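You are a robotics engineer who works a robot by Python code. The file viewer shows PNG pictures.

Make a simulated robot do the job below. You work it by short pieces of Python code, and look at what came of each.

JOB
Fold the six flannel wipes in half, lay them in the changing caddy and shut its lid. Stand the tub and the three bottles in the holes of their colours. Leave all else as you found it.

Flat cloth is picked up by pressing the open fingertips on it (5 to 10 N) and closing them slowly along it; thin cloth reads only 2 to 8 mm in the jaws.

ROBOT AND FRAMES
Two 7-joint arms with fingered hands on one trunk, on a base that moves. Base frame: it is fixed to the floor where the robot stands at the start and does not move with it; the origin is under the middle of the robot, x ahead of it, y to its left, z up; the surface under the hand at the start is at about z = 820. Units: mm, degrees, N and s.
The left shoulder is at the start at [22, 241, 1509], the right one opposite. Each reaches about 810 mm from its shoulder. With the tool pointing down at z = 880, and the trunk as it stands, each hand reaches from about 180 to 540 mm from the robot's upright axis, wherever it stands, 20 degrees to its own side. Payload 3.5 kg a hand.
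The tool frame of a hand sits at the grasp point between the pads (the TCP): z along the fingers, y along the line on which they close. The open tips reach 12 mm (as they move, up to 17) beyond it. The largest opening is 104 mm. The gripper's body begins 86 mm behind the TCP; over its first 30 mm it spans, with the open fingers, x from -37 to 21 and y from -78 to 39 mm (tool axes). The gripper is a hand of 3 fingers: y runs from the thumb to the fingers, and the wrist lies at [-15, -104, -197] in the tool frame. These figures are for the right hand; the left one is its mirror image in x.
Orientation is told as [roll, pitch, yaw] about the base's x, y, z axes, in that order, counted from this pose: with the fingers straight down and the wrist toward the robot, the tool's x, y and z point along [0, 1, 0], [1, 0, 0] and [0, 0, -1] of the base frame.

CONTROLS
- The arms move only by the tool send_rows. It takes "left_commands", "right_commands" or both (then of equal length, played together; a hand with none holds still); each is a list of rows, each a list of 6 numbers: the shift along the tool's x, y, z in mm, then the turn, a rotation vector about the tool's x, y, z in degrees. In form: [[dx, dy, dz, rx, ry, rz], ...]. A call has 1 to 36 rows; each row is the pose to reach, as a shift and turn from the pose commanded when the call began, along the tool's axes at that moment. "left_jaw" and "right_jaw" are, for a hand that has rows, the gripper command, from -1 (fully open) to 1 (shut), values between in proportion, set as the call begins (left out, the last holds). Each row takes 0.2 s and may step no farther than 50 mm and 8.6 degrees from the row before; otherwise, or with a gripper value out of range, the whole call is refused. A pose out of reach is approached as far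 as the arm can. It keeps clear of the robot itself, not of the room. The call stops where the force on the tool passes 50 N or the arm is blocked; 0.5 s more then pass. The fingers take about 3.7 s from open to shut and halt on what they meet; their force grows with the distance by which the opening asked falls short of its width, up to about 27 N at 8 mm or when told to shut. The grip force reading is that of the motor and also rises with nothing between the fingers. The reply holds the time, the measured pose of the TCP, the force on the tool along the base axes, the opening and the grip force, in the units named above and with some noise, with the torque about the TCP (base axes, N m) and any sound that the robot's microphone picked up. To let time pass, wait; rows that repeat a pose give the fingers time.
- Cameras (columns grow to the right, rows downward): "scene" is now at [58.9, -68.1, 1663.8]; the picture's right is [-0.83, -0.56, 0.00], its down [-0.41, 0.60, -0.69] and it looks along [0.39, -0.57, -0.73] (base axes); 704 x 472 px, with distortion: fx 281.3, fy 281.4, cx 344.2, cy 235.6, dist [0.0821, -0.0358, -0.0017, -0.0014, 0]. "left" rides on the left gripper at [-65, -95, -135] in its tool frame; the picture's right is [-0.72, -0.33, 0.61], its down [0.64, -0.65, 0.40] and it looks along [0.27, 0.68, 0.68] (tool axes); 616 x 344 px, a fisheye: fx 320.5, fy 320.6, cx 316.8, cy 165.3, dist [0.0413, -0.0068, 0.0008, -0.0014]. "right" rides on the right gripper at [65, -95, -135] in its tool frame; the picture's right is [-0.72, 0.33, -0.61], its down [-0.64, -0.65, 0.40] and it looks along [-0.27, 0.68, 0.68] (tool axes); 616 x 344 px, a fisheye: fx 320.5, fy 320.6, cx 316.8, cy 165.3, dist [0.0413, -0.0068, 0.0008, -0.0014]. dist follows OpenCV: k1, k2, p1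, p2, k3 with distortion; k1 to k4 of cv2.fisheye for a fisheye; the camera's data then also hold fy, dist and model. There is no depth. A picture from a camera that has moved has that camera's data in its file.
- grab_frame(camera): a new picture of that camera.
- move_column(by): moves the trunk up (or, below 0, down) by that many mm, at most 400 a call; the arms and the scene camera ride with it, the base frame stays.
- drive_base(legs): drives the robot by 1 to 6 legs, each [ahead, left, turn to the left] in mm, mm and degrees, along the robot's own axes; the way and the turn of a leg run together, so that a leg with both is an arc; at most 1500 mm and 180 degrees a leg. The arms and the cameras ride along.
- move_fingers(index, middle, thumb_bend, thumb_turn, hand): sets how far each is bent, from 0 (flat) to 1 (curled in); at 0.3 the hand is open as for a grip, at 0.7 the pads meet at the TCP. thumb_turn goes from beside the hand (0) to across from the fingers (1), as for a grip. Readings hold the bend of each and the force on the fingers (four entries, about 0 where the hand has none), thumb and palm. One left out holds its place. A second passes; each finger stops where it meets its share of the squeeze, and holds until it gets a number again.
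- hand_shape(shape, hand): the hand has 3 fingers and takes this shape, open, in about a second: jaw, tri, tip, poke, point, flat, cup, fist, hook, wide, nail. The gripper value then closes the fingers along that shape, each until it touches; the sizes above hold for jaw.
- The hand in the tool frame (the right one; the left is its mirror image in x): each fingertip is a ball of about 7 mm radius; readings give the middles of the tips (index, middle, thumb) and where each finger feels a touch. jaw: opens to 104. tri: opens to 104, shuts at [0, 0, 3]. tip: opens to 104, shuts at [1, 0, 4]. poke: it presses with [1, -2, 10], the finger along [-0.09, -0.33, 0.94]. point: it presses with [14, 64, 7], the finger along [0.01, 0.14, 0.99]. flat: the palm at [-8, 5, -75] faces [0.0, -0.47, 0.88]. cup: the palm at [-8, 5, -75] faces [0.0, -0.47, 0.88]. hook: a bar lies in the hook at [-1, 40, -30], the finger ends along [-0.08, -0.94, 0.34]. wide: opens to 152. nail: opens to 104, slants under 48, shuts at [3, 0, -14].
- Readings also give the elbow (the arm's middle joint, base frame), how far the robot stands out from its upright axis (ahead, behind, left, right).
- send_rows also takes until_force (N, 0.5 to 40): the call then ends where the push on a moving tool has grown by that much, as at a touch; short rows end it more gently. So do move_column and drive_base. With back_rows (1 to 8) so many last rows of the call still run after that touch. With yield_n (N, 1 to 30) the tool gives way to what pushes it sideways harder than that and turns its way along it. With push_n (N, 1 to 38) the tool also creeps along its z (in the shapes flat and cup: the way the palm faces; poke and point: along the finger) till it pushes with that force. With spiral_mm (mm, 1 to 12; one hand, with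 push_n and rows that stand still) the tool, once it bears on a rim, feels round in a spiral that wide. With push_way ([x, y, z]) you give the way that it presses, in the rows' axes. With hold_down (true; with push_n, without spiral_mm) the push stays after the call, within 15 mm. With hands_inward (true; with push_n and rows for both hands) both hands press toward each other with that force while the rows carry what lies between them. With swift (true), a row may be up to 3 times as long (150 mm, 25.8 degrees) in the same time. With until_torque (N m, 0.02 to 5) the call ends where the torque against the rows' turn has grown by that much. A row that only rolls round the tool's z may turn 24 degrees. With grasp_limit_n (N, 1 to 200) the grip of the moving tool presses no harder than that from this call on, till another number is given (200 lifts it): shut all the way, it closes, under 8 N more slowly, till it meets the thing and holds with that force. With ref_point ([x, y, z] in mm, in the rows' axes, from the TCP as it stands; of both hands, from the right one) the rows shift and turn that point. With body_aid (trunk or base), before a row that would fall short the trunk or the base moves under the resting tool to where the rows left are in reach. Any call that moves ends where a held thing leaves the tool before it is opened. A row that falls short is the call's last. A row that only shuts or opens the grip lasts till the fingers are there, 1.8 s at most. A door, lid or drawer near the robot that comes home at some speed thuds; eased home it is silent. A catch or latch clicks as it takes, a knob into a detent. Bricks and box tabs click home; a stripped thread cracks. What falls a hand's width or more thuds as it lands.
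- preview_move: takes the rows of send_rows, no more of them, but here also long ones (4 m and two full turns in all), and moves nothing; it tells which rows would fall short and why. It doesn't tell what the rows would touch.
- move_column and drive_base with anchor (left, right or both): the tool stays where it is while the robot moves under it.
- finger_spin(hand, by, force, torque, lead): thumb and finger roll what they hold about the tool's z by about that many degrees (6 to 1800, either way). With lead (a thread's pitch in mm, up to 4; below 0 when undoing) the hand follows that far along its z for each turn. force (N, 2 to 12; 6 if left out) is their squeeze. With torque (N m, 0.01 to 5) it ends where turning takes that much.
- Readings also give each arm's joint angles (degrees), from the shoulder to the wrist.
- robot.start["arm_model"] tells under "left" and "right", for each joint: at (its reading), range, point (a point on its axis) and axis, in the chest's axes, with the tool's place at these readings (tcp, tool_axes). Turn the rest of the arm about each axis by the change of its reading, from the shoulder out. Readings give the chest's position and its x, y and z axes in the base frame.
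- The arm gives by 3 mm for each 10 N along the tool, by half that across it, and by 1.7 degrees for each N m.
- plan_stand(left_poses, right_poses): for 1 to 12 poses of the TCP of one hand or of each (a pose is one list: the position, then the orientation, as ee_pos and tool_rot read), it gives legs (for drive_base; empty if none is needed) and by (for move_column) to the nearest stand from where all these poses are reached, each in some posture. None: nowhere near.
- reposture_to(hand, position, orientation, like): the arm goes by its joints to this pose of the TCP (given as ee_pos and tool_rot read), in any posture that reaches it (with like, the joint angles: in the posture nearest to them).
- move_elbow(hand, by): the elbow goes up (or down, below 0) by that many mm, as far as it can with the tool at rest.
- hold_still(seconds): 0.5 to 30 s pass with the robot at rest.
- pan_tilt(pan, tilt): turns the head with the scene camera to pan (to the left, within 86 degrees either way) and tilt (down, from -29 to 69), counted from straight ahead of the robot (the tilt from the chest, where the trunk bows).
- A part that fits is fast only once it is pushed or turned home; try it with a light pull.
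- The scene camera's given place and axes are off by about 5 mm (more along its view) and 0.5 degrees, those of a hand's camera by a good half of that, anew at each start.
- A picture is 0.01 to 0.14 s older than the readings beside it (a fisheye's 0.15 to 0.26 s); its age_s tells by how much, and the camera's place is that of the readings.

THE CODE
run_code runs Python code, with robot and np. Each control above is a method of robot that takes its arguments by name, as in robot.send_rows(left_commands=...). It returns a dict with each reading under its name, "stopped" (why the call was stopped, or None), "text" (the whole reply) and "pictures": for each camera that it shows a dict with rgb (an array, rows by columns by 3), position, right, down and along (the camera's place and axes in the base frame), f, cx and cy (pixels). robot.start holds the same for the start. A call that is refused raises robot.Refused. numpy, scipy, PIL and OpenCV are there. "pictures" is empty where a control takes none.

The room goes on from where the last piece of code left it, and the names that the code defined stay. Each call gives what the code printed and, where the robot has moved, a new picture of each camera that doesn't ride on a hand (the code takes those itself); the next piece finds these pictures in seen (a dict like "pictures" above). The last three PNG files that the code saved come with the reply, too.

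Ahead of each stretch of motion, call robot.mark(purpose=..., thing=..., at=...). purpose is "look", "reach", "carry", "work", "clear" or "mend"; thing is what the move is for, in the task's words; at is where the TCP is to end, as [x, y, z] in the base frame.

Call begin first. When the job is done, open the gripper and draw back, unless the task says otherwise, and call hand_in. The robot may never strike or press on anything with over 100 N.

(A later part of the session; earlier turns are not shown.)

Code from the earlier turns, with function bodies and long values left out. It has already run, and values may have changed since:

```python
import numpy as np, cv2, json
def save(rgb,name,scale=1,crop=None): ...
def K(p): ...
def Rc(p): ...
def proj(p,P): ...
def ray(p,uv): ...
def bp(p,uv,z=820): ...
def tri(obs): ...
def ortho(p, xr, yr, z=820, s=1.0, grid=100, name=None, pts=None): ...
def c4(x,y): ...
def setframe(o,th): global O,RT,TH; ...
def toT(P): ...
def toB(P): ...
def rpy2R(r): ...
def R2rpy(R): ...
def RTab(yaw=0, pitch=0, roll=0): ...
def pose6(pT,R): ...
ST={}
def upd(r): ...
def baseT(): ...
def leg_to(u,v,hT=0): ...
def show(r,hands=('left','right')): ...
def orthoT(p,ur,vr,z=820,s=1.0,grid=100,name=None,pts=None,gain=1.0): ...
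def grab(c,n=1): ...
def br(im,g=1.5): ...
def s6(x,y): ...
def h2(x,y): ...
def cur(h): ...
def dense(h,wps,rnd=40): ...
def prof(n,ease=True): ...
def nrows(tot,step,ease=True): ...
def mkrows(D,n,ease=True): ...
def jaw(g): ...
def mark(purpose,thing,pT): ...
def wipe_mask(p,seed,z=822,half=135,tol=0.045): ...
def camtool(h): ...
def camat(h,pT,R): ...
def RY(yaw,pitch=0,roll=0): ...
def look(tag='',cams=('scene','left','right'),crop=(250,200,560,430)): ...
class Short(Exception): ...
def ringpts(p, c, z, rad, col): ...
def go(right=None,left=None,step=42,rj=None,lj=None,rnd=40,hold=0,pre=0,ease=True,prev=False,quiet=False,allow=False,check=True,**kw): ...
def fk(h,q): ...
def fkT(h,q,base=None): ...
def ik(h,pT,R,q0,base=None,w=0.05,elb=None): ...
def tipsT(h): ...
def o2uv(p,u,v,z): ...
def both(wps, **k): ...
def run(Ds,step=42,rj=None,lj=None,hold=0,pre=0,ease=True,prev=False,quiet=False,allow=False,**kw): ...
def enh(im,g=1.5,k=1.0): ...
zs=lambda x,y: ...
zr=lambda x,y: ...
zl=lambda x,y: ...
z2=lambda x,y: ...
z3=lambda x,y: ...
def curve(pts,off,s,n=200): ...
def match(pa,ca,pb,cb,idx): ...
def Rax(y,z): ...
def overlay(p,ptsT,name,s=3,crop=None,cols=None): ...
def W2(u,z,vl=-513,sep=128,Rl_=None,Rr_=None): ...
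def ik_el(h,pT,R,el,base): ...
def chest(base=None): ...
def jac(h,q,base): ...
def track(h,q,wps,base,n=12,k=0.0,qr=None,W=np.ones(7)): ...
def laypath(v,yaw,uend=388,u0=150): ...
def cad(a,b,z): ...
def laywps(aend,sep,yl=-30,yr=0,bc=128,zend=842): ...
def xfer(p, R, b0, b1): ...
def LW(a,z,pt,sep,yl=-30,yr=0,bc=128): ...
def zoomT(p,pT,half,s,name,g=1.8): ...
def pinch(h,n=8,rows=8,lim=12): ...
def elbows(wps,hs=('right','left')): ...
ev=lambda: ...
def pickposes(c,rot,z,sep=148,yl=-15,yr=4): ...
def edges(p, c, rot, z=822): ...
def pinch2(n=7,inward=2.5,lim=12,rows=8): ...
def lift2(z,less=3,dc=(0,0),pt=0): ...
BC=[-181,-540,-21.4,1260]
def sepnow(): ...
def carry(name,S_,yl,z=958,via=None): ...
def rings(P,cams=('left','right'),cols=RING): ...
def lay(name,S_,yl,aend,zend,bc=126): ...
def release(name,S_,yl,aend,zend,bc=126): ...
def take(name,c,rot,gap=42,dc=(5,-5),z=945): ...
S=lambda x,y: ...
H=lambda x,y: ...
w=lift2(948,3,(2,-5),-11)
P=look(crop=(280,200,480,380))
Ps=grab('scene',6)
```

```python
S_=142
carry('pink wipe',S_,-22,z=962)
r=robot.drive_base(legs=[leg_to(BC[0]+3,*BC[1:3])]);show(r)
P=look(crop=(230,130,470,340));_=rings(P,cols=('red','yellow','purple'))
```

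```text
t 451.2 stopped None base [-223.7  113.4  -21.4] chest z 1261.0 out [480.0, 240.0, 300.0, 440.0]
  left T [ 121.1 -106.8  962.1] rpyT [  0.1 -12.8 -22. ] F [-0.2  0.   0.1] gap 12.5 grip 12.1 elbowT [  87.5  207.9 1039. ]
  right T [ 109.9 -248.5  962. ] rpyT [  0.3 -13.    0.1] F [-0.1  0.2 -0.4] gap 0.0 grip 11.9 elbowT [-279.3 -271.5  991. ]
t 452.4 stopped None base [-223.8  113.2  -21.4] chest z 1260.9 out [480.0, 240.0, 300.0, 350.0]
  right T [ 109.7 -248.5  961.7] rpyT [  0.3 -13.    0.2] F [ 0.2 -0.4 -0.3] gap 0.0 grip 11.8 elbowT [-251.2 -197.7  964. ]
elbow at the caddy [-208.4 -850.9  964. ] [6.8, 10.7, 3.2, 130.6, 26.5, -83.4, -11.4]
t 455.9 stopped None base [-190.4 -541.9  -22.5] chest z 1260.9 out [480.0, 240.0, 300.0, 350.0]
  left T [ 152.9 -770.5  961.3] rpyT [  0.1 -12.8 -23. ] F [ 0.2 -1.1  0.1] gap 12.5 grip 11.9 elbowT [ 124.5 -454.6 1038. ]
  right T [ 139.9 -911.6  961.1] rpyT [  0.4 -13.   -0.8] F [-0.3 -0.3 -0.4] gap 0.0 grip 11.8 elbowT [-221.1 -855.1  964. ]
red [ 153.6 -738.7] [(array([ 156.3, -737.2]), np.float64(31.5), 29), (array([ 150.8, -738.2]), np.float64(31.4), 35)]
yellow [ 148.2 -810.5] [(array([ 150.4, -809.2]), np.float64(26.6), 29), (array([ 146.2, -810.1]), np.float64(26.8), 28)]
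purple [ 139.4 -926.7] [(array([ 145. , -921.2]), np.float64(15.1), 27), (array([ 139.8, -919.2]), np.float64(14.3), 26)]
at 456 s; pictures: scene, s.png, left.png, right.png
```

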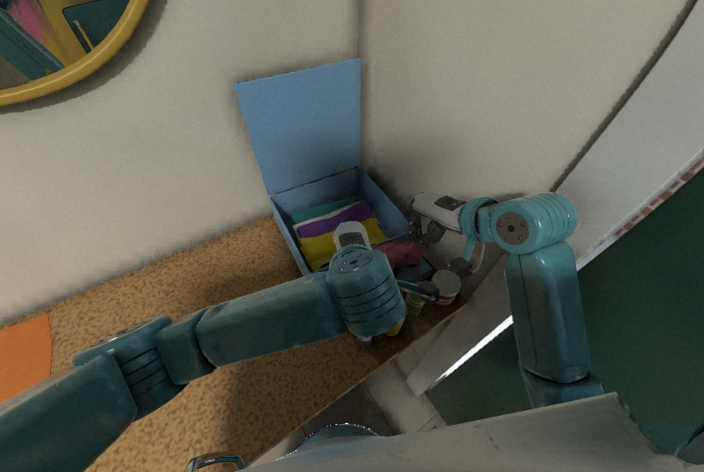

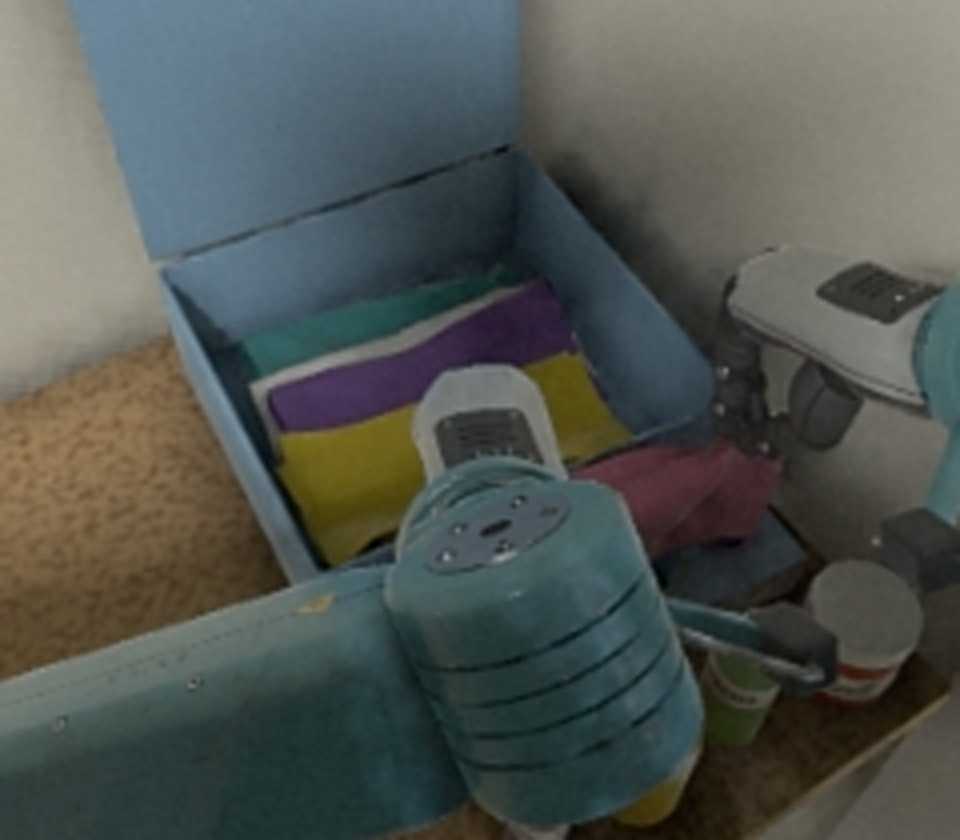

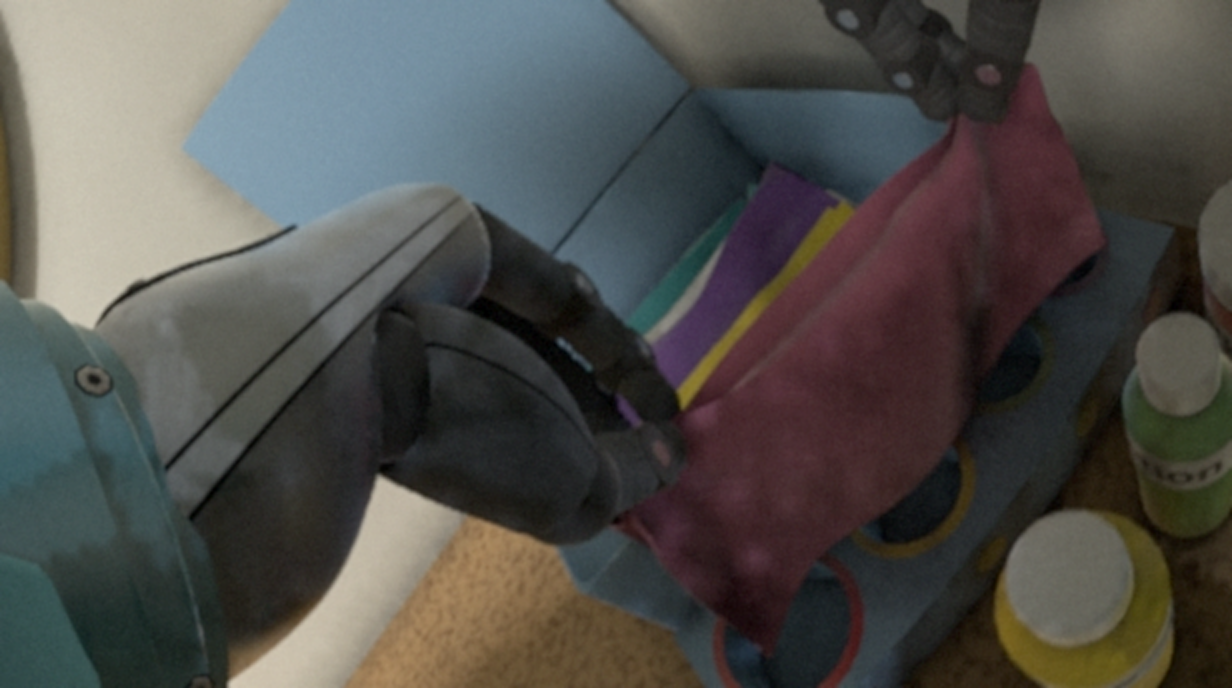

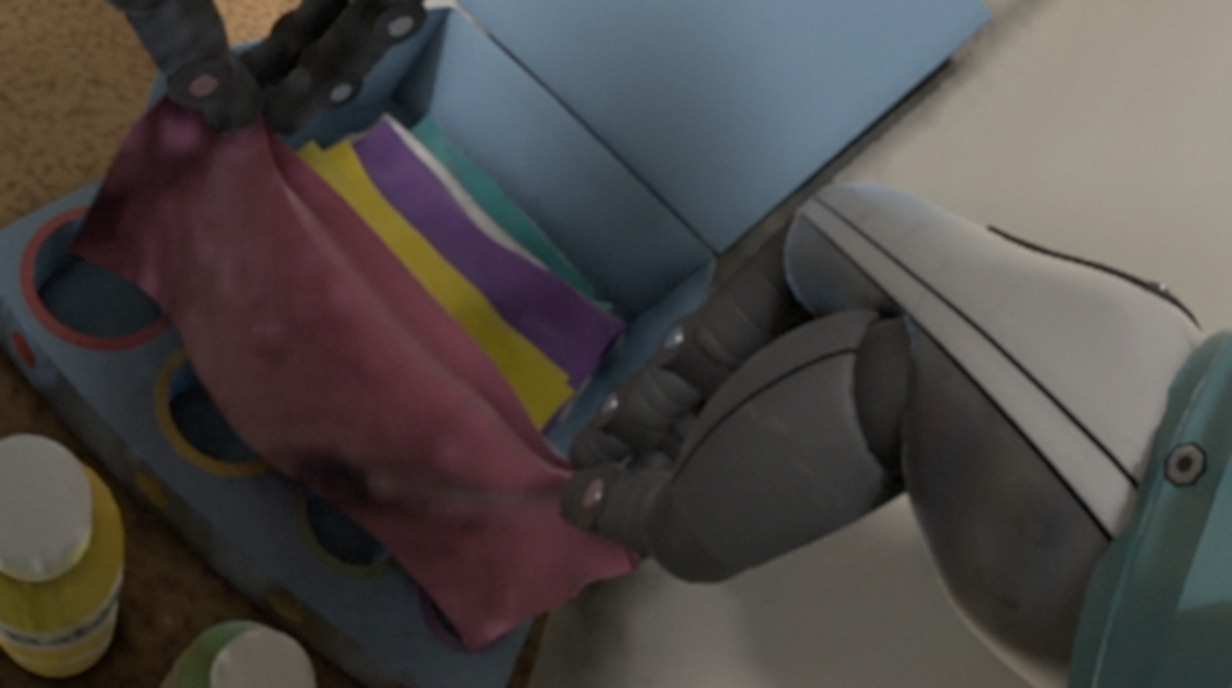

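```python
mark('carry','pink wipe',cad(168,195,868))
bc=124
both([LW(-5,948,-10,S_,-22,0,bc),LW(48,922,-8,S_,-22,0,bc),LW(86,900,-8,S_,-22,0,bc),LW(135,890,-8,S_,-22,0,bc),LW(168,868,-8,S_,-22,0,bc)],step=24)
P=look(crop=(230,130,470,340))
```

```text
t 460.0 stopped None base [-190.4 -541.4  -22.5] chest z 1261.3 out [690.0, 240.0, 300.0, 350.0]
  left T [ 368.7 -771.7  868.6] rpyT [ -0.2  -8.1 -21.9] F [-0.5 -0.7  0.6] gap 12.5 grip 12.0 elbowT [ 165.1 -443.9 1072. ]
  right T [ 358.3 -914.9  868.5] rpyT [-0.1 -8.1 -0.1] F [-0.4 -0.4 -0.2] gap 0.0 grip 11.7 elbowT [ -51.4 -904.3 1048. ]
at 460 s; pictures: scene, s.png, left.png, right.png
```

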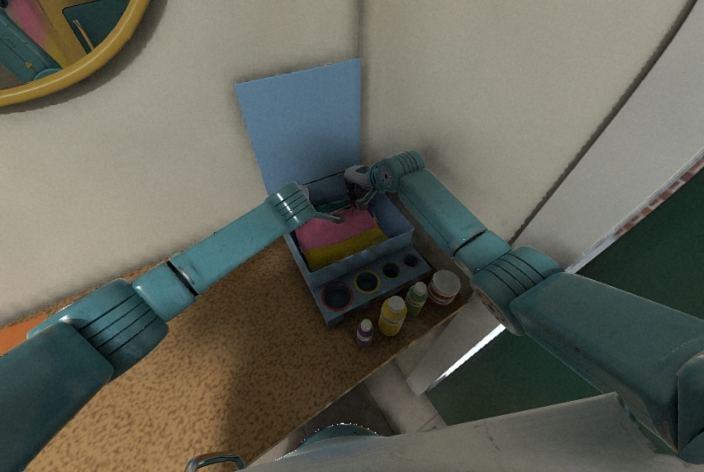

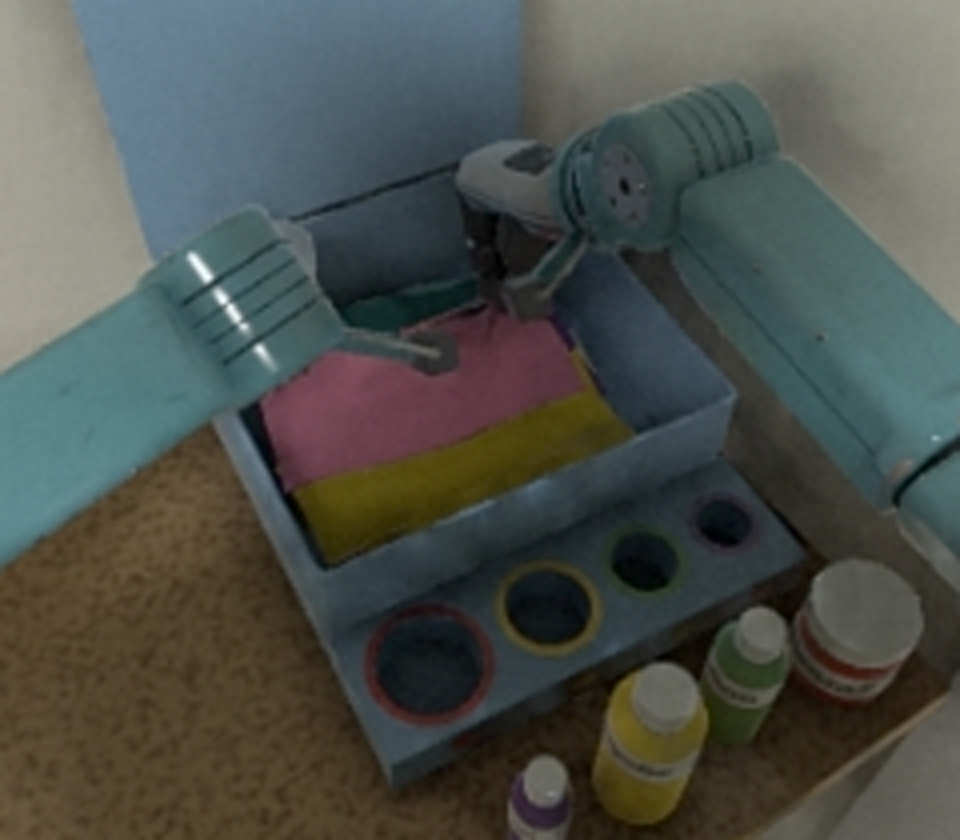

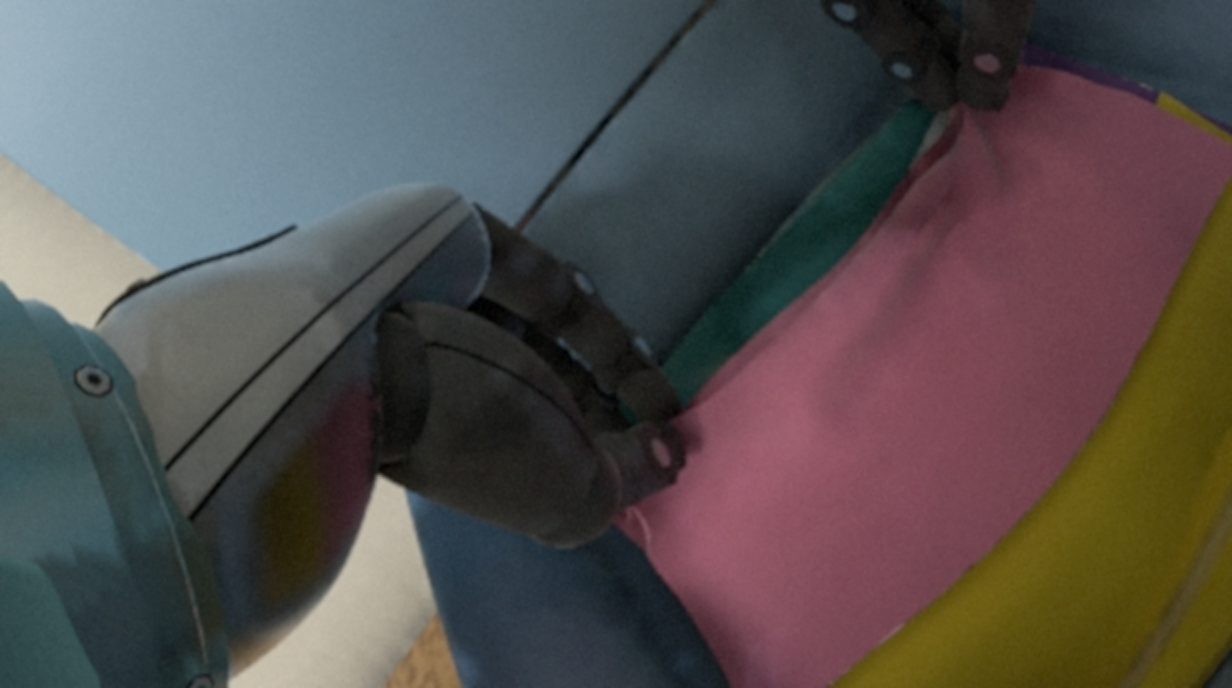

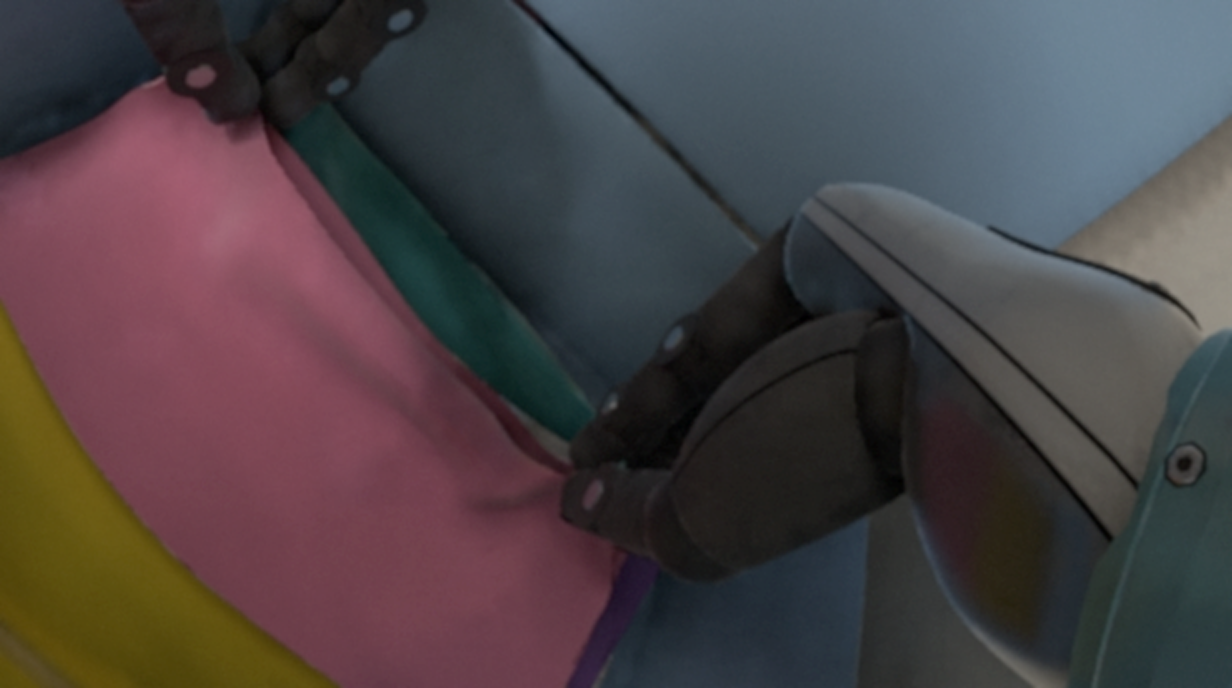

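```python
mark('clear','pink wipe',cad(160,190,952))
both([LW(172,900,-8,S_+3,-22,0,bc),LW(160,955,-8,148,-20,1,bc=112)],step=26,pre=4,lj=jaw(34),rj=jaw(34))
P={c:grab(c,4) for c in('scene','left','right')}
for c in P: orthoT(P[c],(200,440),(-990,-700),858,3.5,50,name=c+'_o.png',gain=1.7)
```

```text
t 463.5 stopped None base [-190.4 -541.4  -22.5] chest z 1260.2 out [700.0, 240.0, 320.0, 370.0]
  left T [ 362.  -758.7  955.2] rpyT [  0.3  -8.  -20.1] F [ 0.1 -0.3  0. ] gap 31.8 grip 0.1 elbowT [ 187.8 -429.4 1092. ]
  right T [ 350.8 -905.8  954.6] rpyT [-0.  -7.9  1. ] F [ 0.1 -0.5 -0.2] gap 33.0 grip 0.1 elbowT [ -49.9 -925.9 1063. ]
at 464 s; pictures: scene, scene_o.png, left_o.png, right_o.png
```

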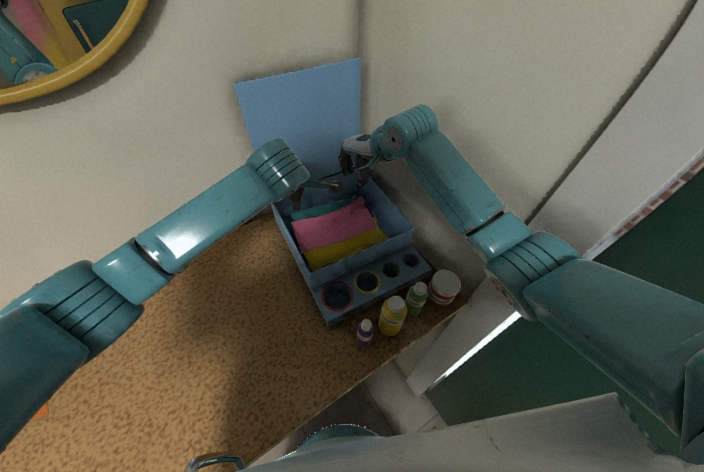

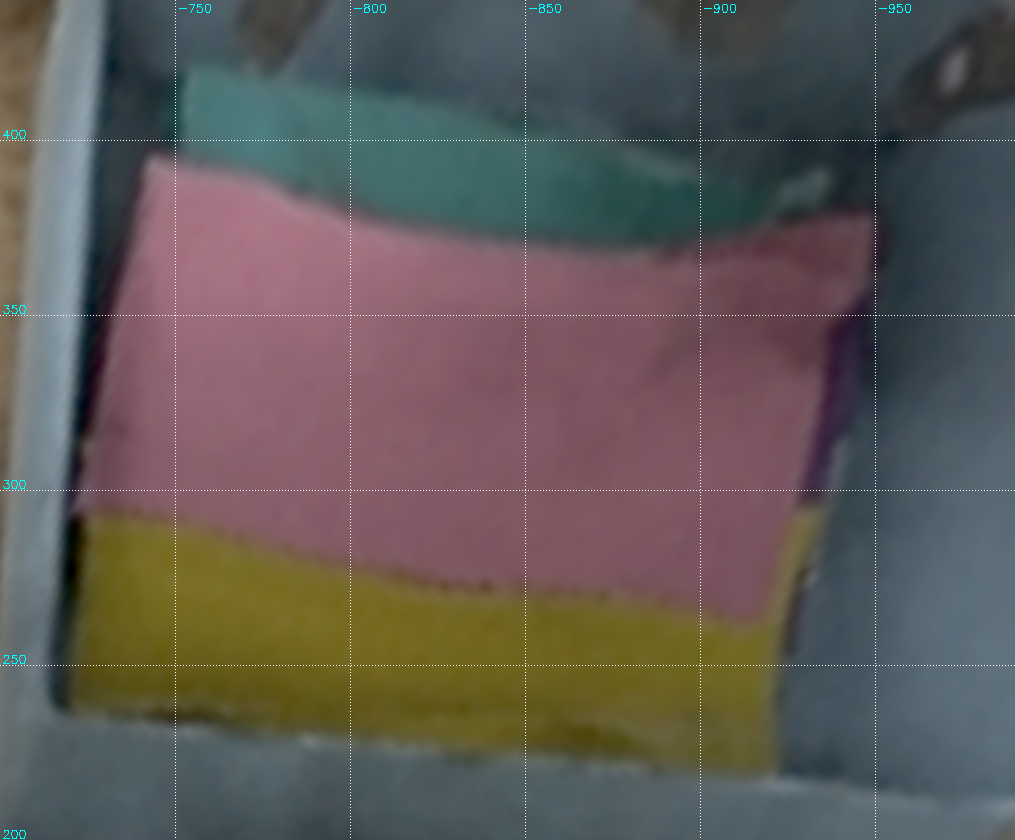

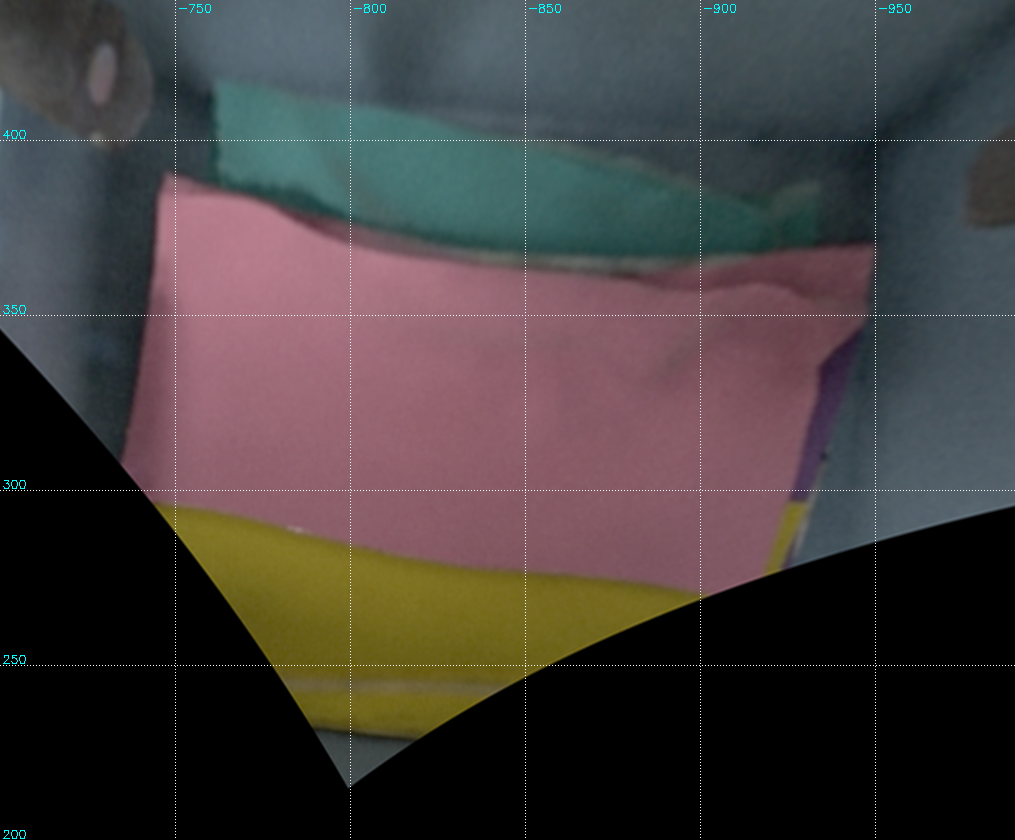

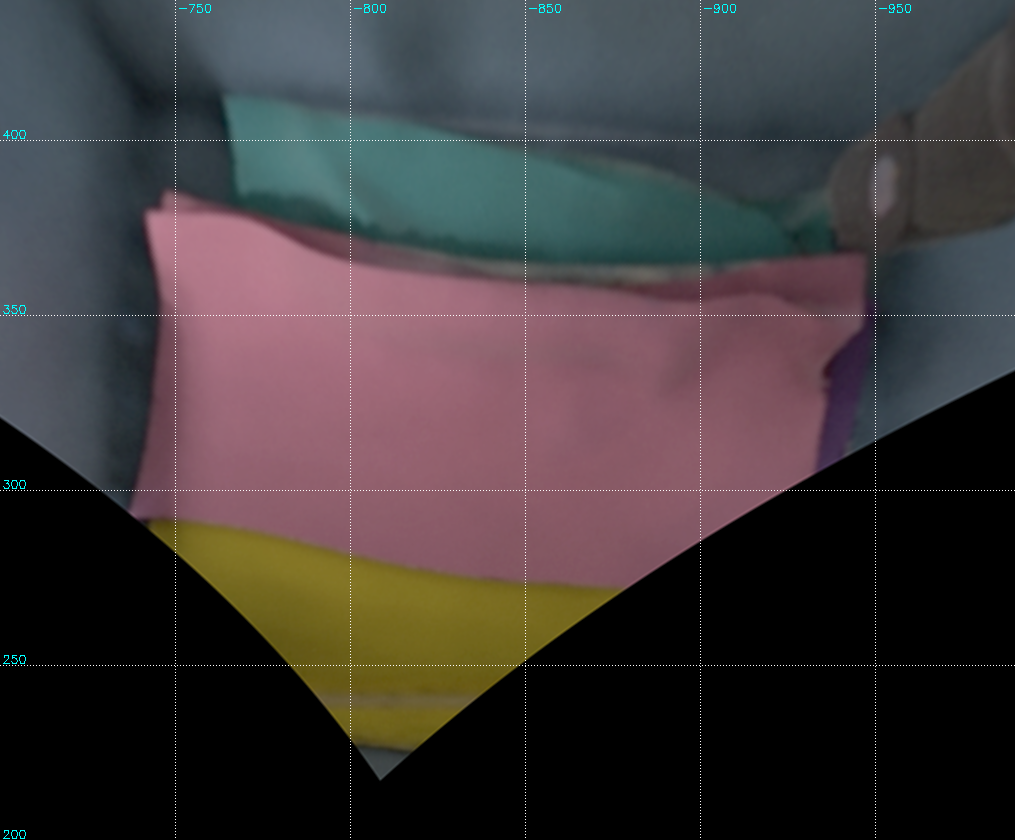

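```python
c=np.array([356.5,-125.]);rot=-1
mark('reach','orange wipe',pickposes(c,rot,835)[2])
r=robot.drive_base(legs=[leg_to(-184,20,-21.4)]);show(r)
assert r['stopped'] is None
w=pickposes(c,rot,885,150)
both([(w[0]+[4,-35,35],w[1],w[2]+[4,-35,35],w[3]),w],step=42,lj=jaw(35),rj=jaw(35))
P={k:grab(k,3) for k in('left','right')}
for k in P: print(k,edges(P[k],c,rot));orthoT(P[k],(220,490),(-260,20),822,2.5,50,name=k+'_o.png',gain=1.3)
```

```text
t 466.8 stopped None base [-182.1   17.   -22.1] chest z 1260.2 out [700.0, 240.0, 320.0, 370.0]
  left T [ 371.2 -196.   954.6] rpyT [  0.3  -8.  -19.4] F [0.  0.  0.9] gap 31.8 grip 0.0 elbowT [ 192.5  131.  1092. ]
  right T [ 361.5 -342.   954.6] rpyT [ 0.  -7.8  1.7] F [-0.2 -0.2  0. ] gap 33.0 grip 0.1 elbowT [ -38.6 -366.6 1062. ]
t 468.4 stopped None base [-182.    17.6  -22.1] chest z 1260.9 out [640.0, 240.0, 440.0, 310.0]
  left T [358.7 -48.4 884.7] rpyT [  0.   -0.2 -16.3] F [-0.  -0.3  1.2] gap 33.7 grip 0.1 elbowT [ 176.6  261.2 1059. ]
  right T [ 355.5 -198.5  885.5] rpyT [-0.2 -0.2  3. ] F [ 0.2 -0.   0.1] gap 34.3 grip 0.0 elbowT [ -15.9 -295.5 1050. ]
left {('u', -40): [None, 107.0], ('u', 0): [-103.5, 108.5], ('u', 40): [-104.0, 104.5], ('v', -50): [-100.0, None]}
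right {('u', -40): [None, 103.5], ('u', 0): [-108.5, 105.5], ('u', 40): [None, 102.0], ('v', -50): [None, None]}
at 468 s; pictures: scene, left_o.png, right_o.png
```

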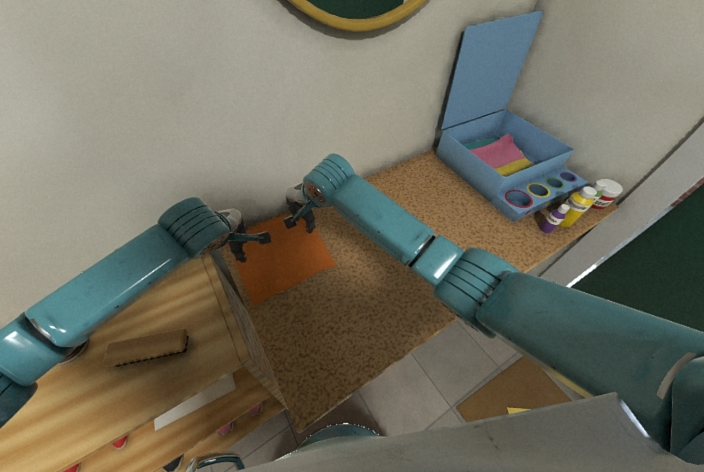

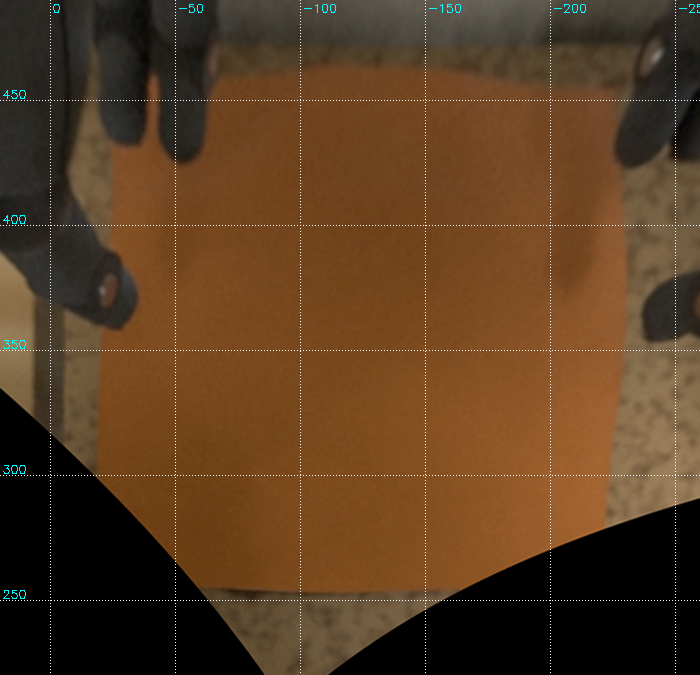

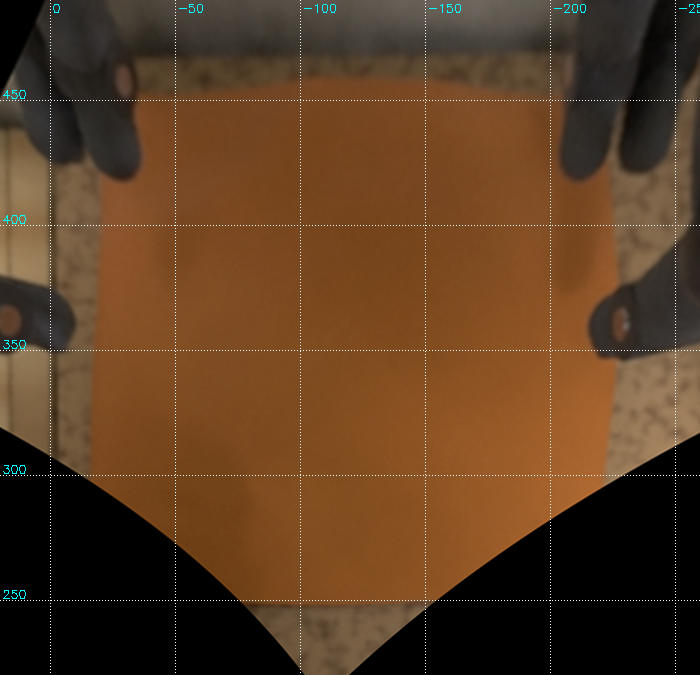

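```python
c=np.array([354.,-124.])
both([pickposes(c,rot,834.5,150)],step=24)
mark('work','orange wipe',[335,-205,948])
ok=pinch2()
P=look(crop=(200,180,360,330))
orthoT(P['left'],(220,490),(-260,20),822,2.5,50,name='l_o.png',gain=1.3)
```

```text
t 469.9 stopped None base [-182.    17.6  -22.1] chest z 1260.9 out [640.0, 240.0, 430.0, 300.0]
  left T [353.8 -49.8 834.7] rpyT [  0.1   0.3 -15.9] F [-0.  -0.2  1.2] gap 33.7 grip 0.0 elbowT [ 162.6  255.8 1043. ]
  right T [ 352.2 -199.6  834.2] rpyT [0.2 0.3 3. ] F [0.2 0.1 0.3] gap 34.3 grip 0.0 elbowT [ -21.8 -286.8 1042. ]
pressed at [array([354.3, -50.4, 832.3]), array([ 352.5, -199.6,  832.4])] [8.3, 6.7] tries 2
t 475.6 stopped None base [-182.    17.6  -22.1] chest z 1260.9 out [620.0, 240.0, 420.0, 300.0]
  left T [355.5 -52.  831.7] rpyT [  0.1   0.  -15.9] F [ 1.4 -0.5  6.1] gap 2.2 grip 11.9 elbowT [ 161.6  252.3 1041. ]
  right T [ 353.3 -195.6  831.7] rpyT [0.3 0.1 3. ] F [-0.7  1.   7.1] gap 0.0 grip 12.0 elbowT [ -20.8 -283.4 1042. ]
  > left_mean force: [1.78, 0.83, 8.28]
  > right_mean force: [-0.78, 0.59, 7.15]
  tips [[-6.8, 5.1, 3.4], [10.9, 0.2, 2.4], [-0.9, -8.4, 0.9]] margin 8.6
  tips [[8.8, -3.4, 1.9], [-12.4, -2.9, 2.9], [-0.5, -12.9, 2.4]] margin 9.5
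at 476 s; pictures: scene, left.png, right.png, l_o.png
```

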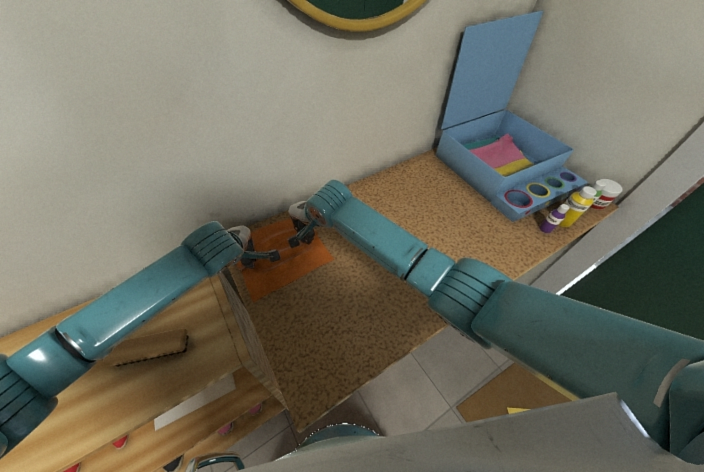

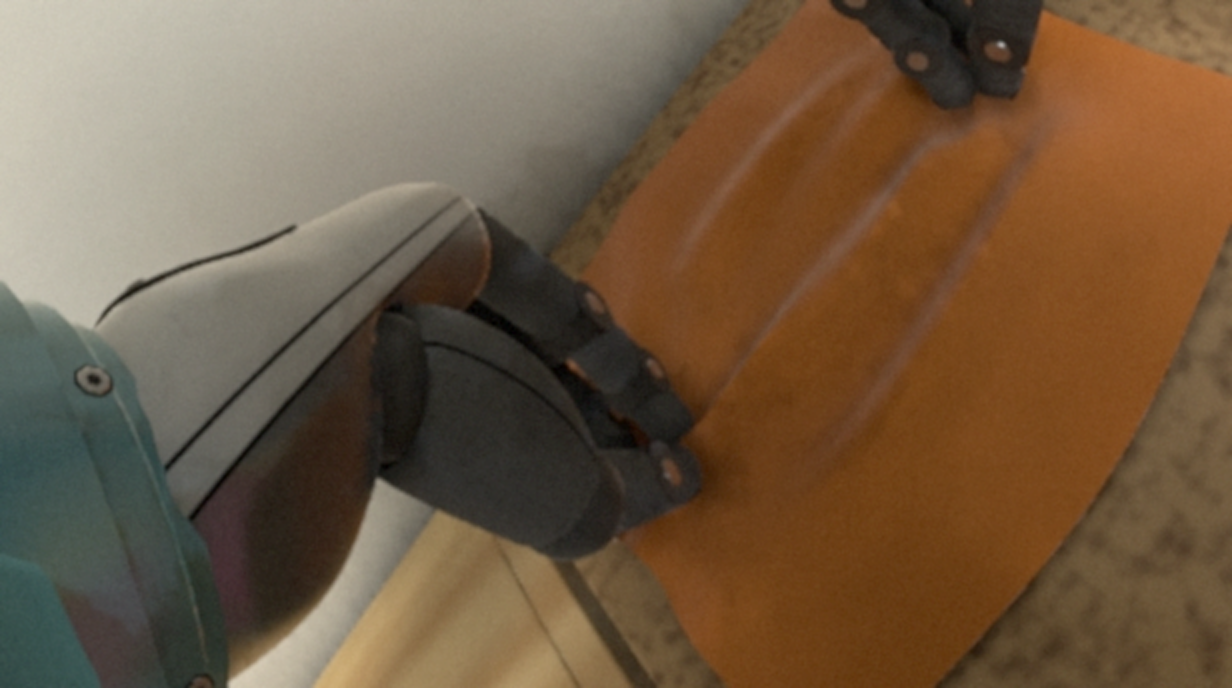

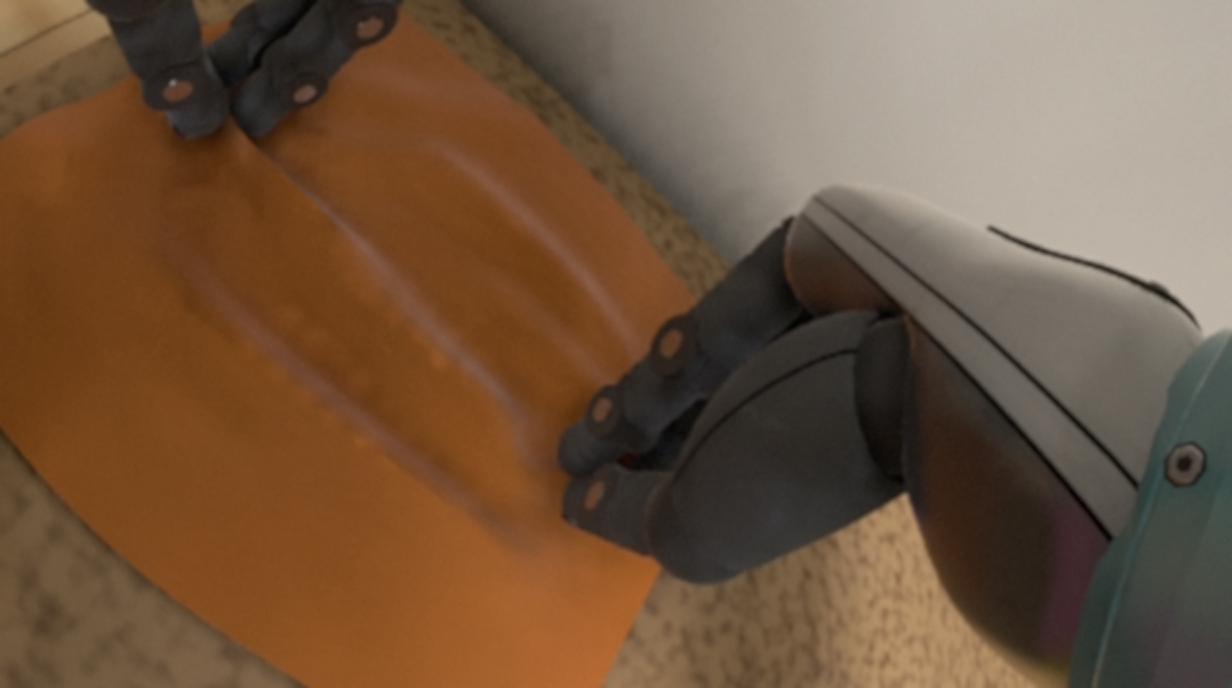

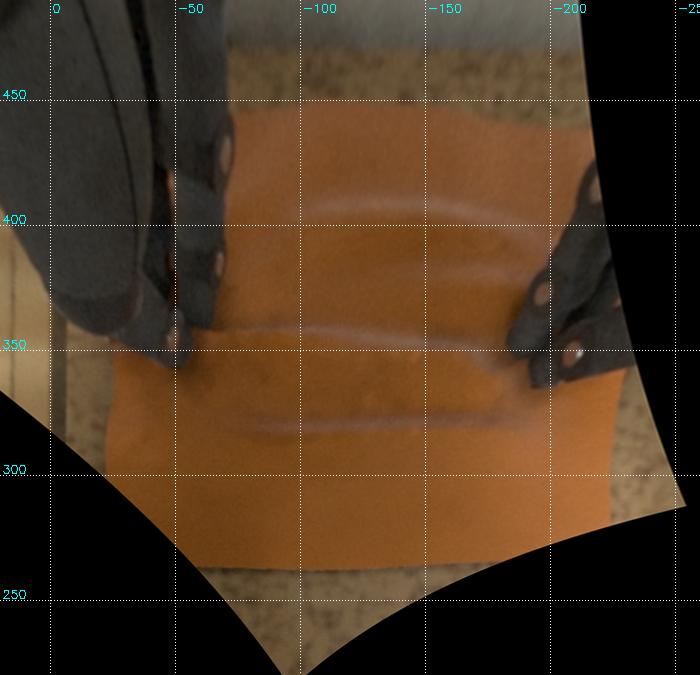

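```python
both(lift2(950,3,(-20,-8),-8),step=20,rnd=8)
P=look(crop=(200,160,360,310));print(ST['left_fingertips'],ST['right_fingertips'],sepnow())
```

```text
t 477.7 stopped None base [-182.    17.6  -22.1] chest z 1259.8 out [600.0, 240.0, 430.0, 340.0]
  left T [335.3 -61.3 946.4] rpyT [ -0.2  -7.8 -15.9] F [ 0.1 -0.4  0.2] gap 0.1 grip 11.9 elbowT [ 178.5  258.6 1058. ]
  right T [ 332.6 -203.   945.9] rpyT [-0.3 -7.9  2.8] F [ 0.1  0.  -0.3] gap 0.0 grip 12.1 elbowT [ -40.2 -331.4 1040. ]
[[-6.8, 5.1, 3.4], [12.7, -1.0, 3.2], [-1.3, -7.6, 2.2]] [[7.9, -3.1, 1.8], [-11.5, -1.3, 4.1], [-0.9, -9.2, 2.2]] 141.6703921078783
at 478 s; pictures: scene, s.png, left.png, right.png
```

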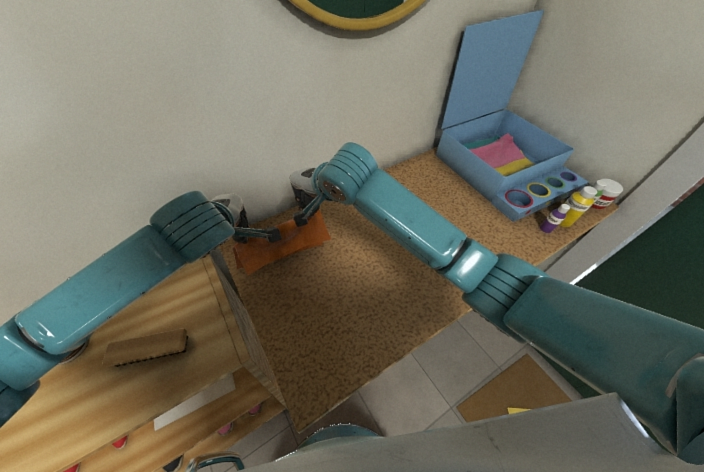

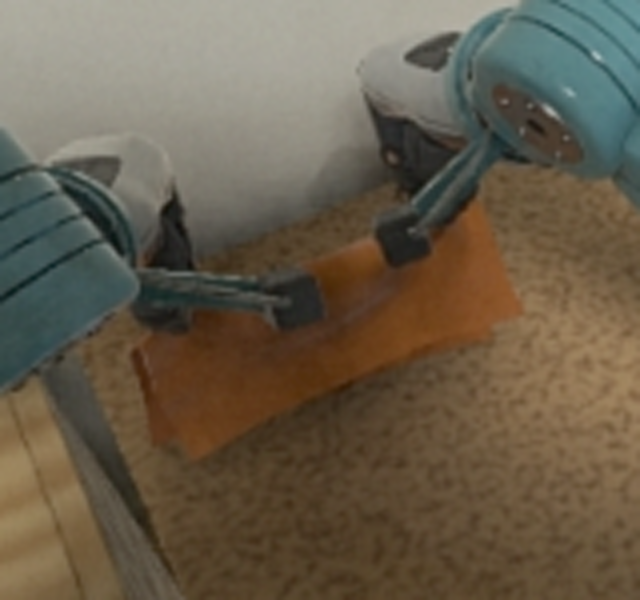

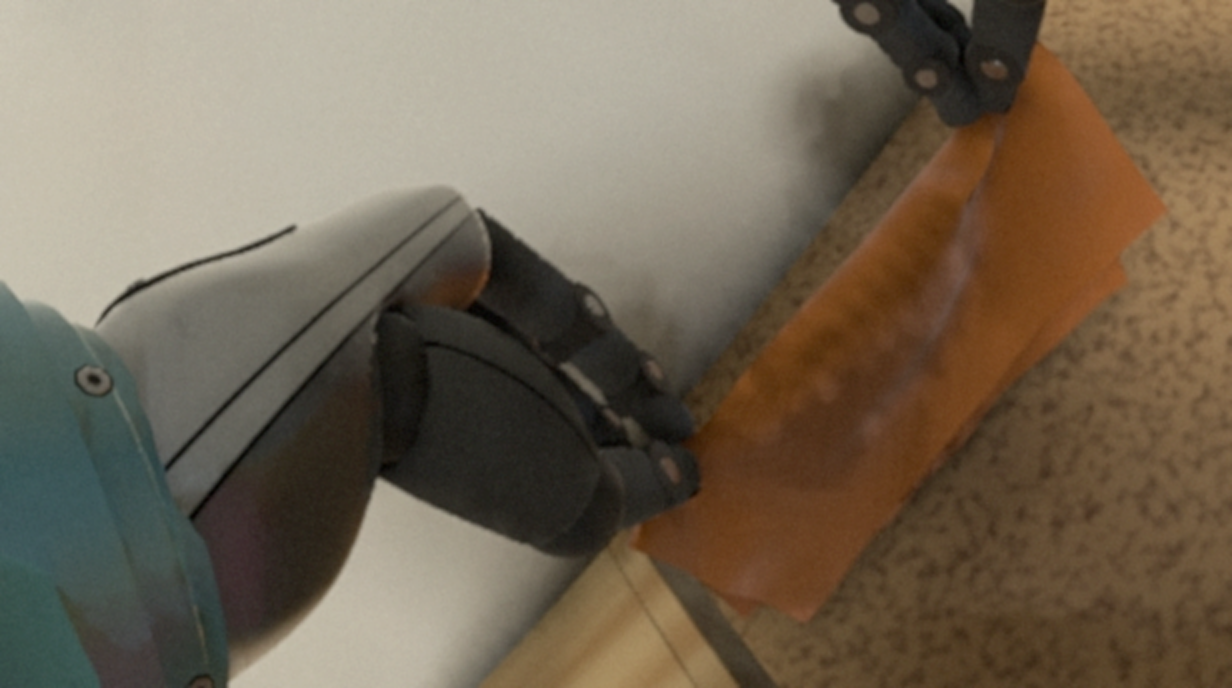

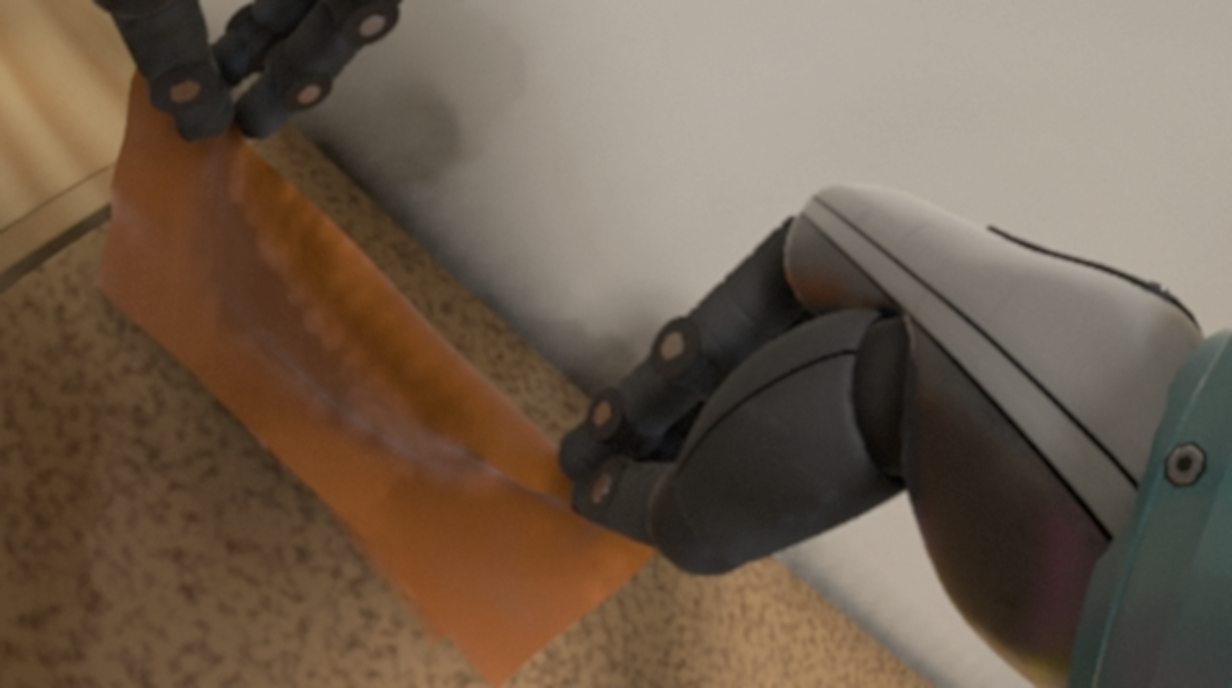

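```python
S=lambda x,y:((x+.5)/4-.5+200,(y+.5)/4-.5+160)
for n,s_,a,b,h in (('near-right',(522,315),(1167,212),(497,688),'right'),('far-right',(490,340),(1125,283),None,'right'),('near-left',(197,460),(805,622),(98,285),'left'),('far-left',(155,445),(745,615),None,'left')):
    X,e=tri([(P['scene'],S(*s_)),(P['left'],H(*a))]);d=toT(X)-cur(h)[0];print(n,d,e,'len',np.hypot(d[0],d[2]).round())
    if b: X,e=tri([(P['right'],H(*b)),(P['left'],H(*a))]);print('    hand cams',toT(X)-cur(h)[0],e)
```

```text
near-right [-46.3 -24.2 -67.3] [3.8, 3.8] len 82.0
    hand cams [-39.1 -39.4 -94.1] [0.0, 0.0]
far-right [-36.1  -6.  -91.2] [4.0, 4.0] len 98.0
near-left [ -13.9   26.2 -105.1] [1.3, 1.3] len 106.0
    hand cams [ -18.    24.3 -103.3] [1.9, 1.9]
far-left [   8.8   43.2 -106.2] [1.2, 1.2] len 107.0
at 478 s; pictures: none, as the robot has not moved
```

```python
S_=141
carry('orange wipe',S_,-22,z=970)
r=robot.drive_base(legs=[leg_to(BC[0]+2,*BC[1:3])]);show(r)
P=look(crop=(230,130,470,340));_=rings(P,cols=('red','yellow'))
```

```text
t 480.4 stopped None base [-182.    17.6  -22.1] chest z 1260.2 out [480.0, 240.0, 300.0, 540.0]
  left T [ 159.5 -208.3  970.4] rpyT [  0.1 -13.  -22.5] F [ 0.6 -0.2  0.1] gap 0.0 grip 11.8 elbowT [ 133.3  102.9 1043. ]
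  right T [ 147.7 -348.8  969.5] rpyT [  0.1 -12.9  -0.4] F [ 0.4 -0.5 -0.2] gap 0.0 grip 12.1 elbowT [-250.1 -463.7 1068. ]
t 482.2 stopped None base [-182.    17.5  -22.1] chest z 1260.6 out [480.0, 240.0, 300.0, 340.0]
  right T [ 147.9 -348.6  969.1] rpyT [ -0.  -12.9  -0.4] F [-0.2 -0.1 -0.3] gap 0.0 grip 11.9 elbowT [-203.6 -288.6  963. ]
elbow at the caddy [-198.9 -846.4  963. ] [7.6, 8.6, 4.4, 132.0, 25.4, -86.2, -12.6]
t 485.6 stopped None base [-177.8 -538.5  -21.3] chest z 1260.5 out [480.0, 240.0, 300.0, 340.0]
  left T [ 167.6 -755.9  969.9] rpyT [  0.  -13.  -21.8] F [-0.3 -0.3  0.4] gap 0.0 grip 12.2 elbowT [ 137.  -444.4 1043. ]
  right T [ 157.  -896.6  969.2] rpyT [ -0.  -12.9   0.2] F [ 0.1 -0.1 -1. ] gap 0.0 grip 12.2 elbowT [-195.  -841.6  963. ]
red [ 153.6 -738.7] [(array([ 156.6, -739. ]), np.float64(31.6), 28), (array([ 150.9, -738.5]), np.float64(31.4), 38)]
yellow [ 148.2 -810.5] [(array([ 150.4, -810.9]), np.float64(26.4), 31), (array([ 146. , -810.4]), np.float64(26.5), 31)]
at 486 s; pictures: scene, s.png, left.png, right.png
```

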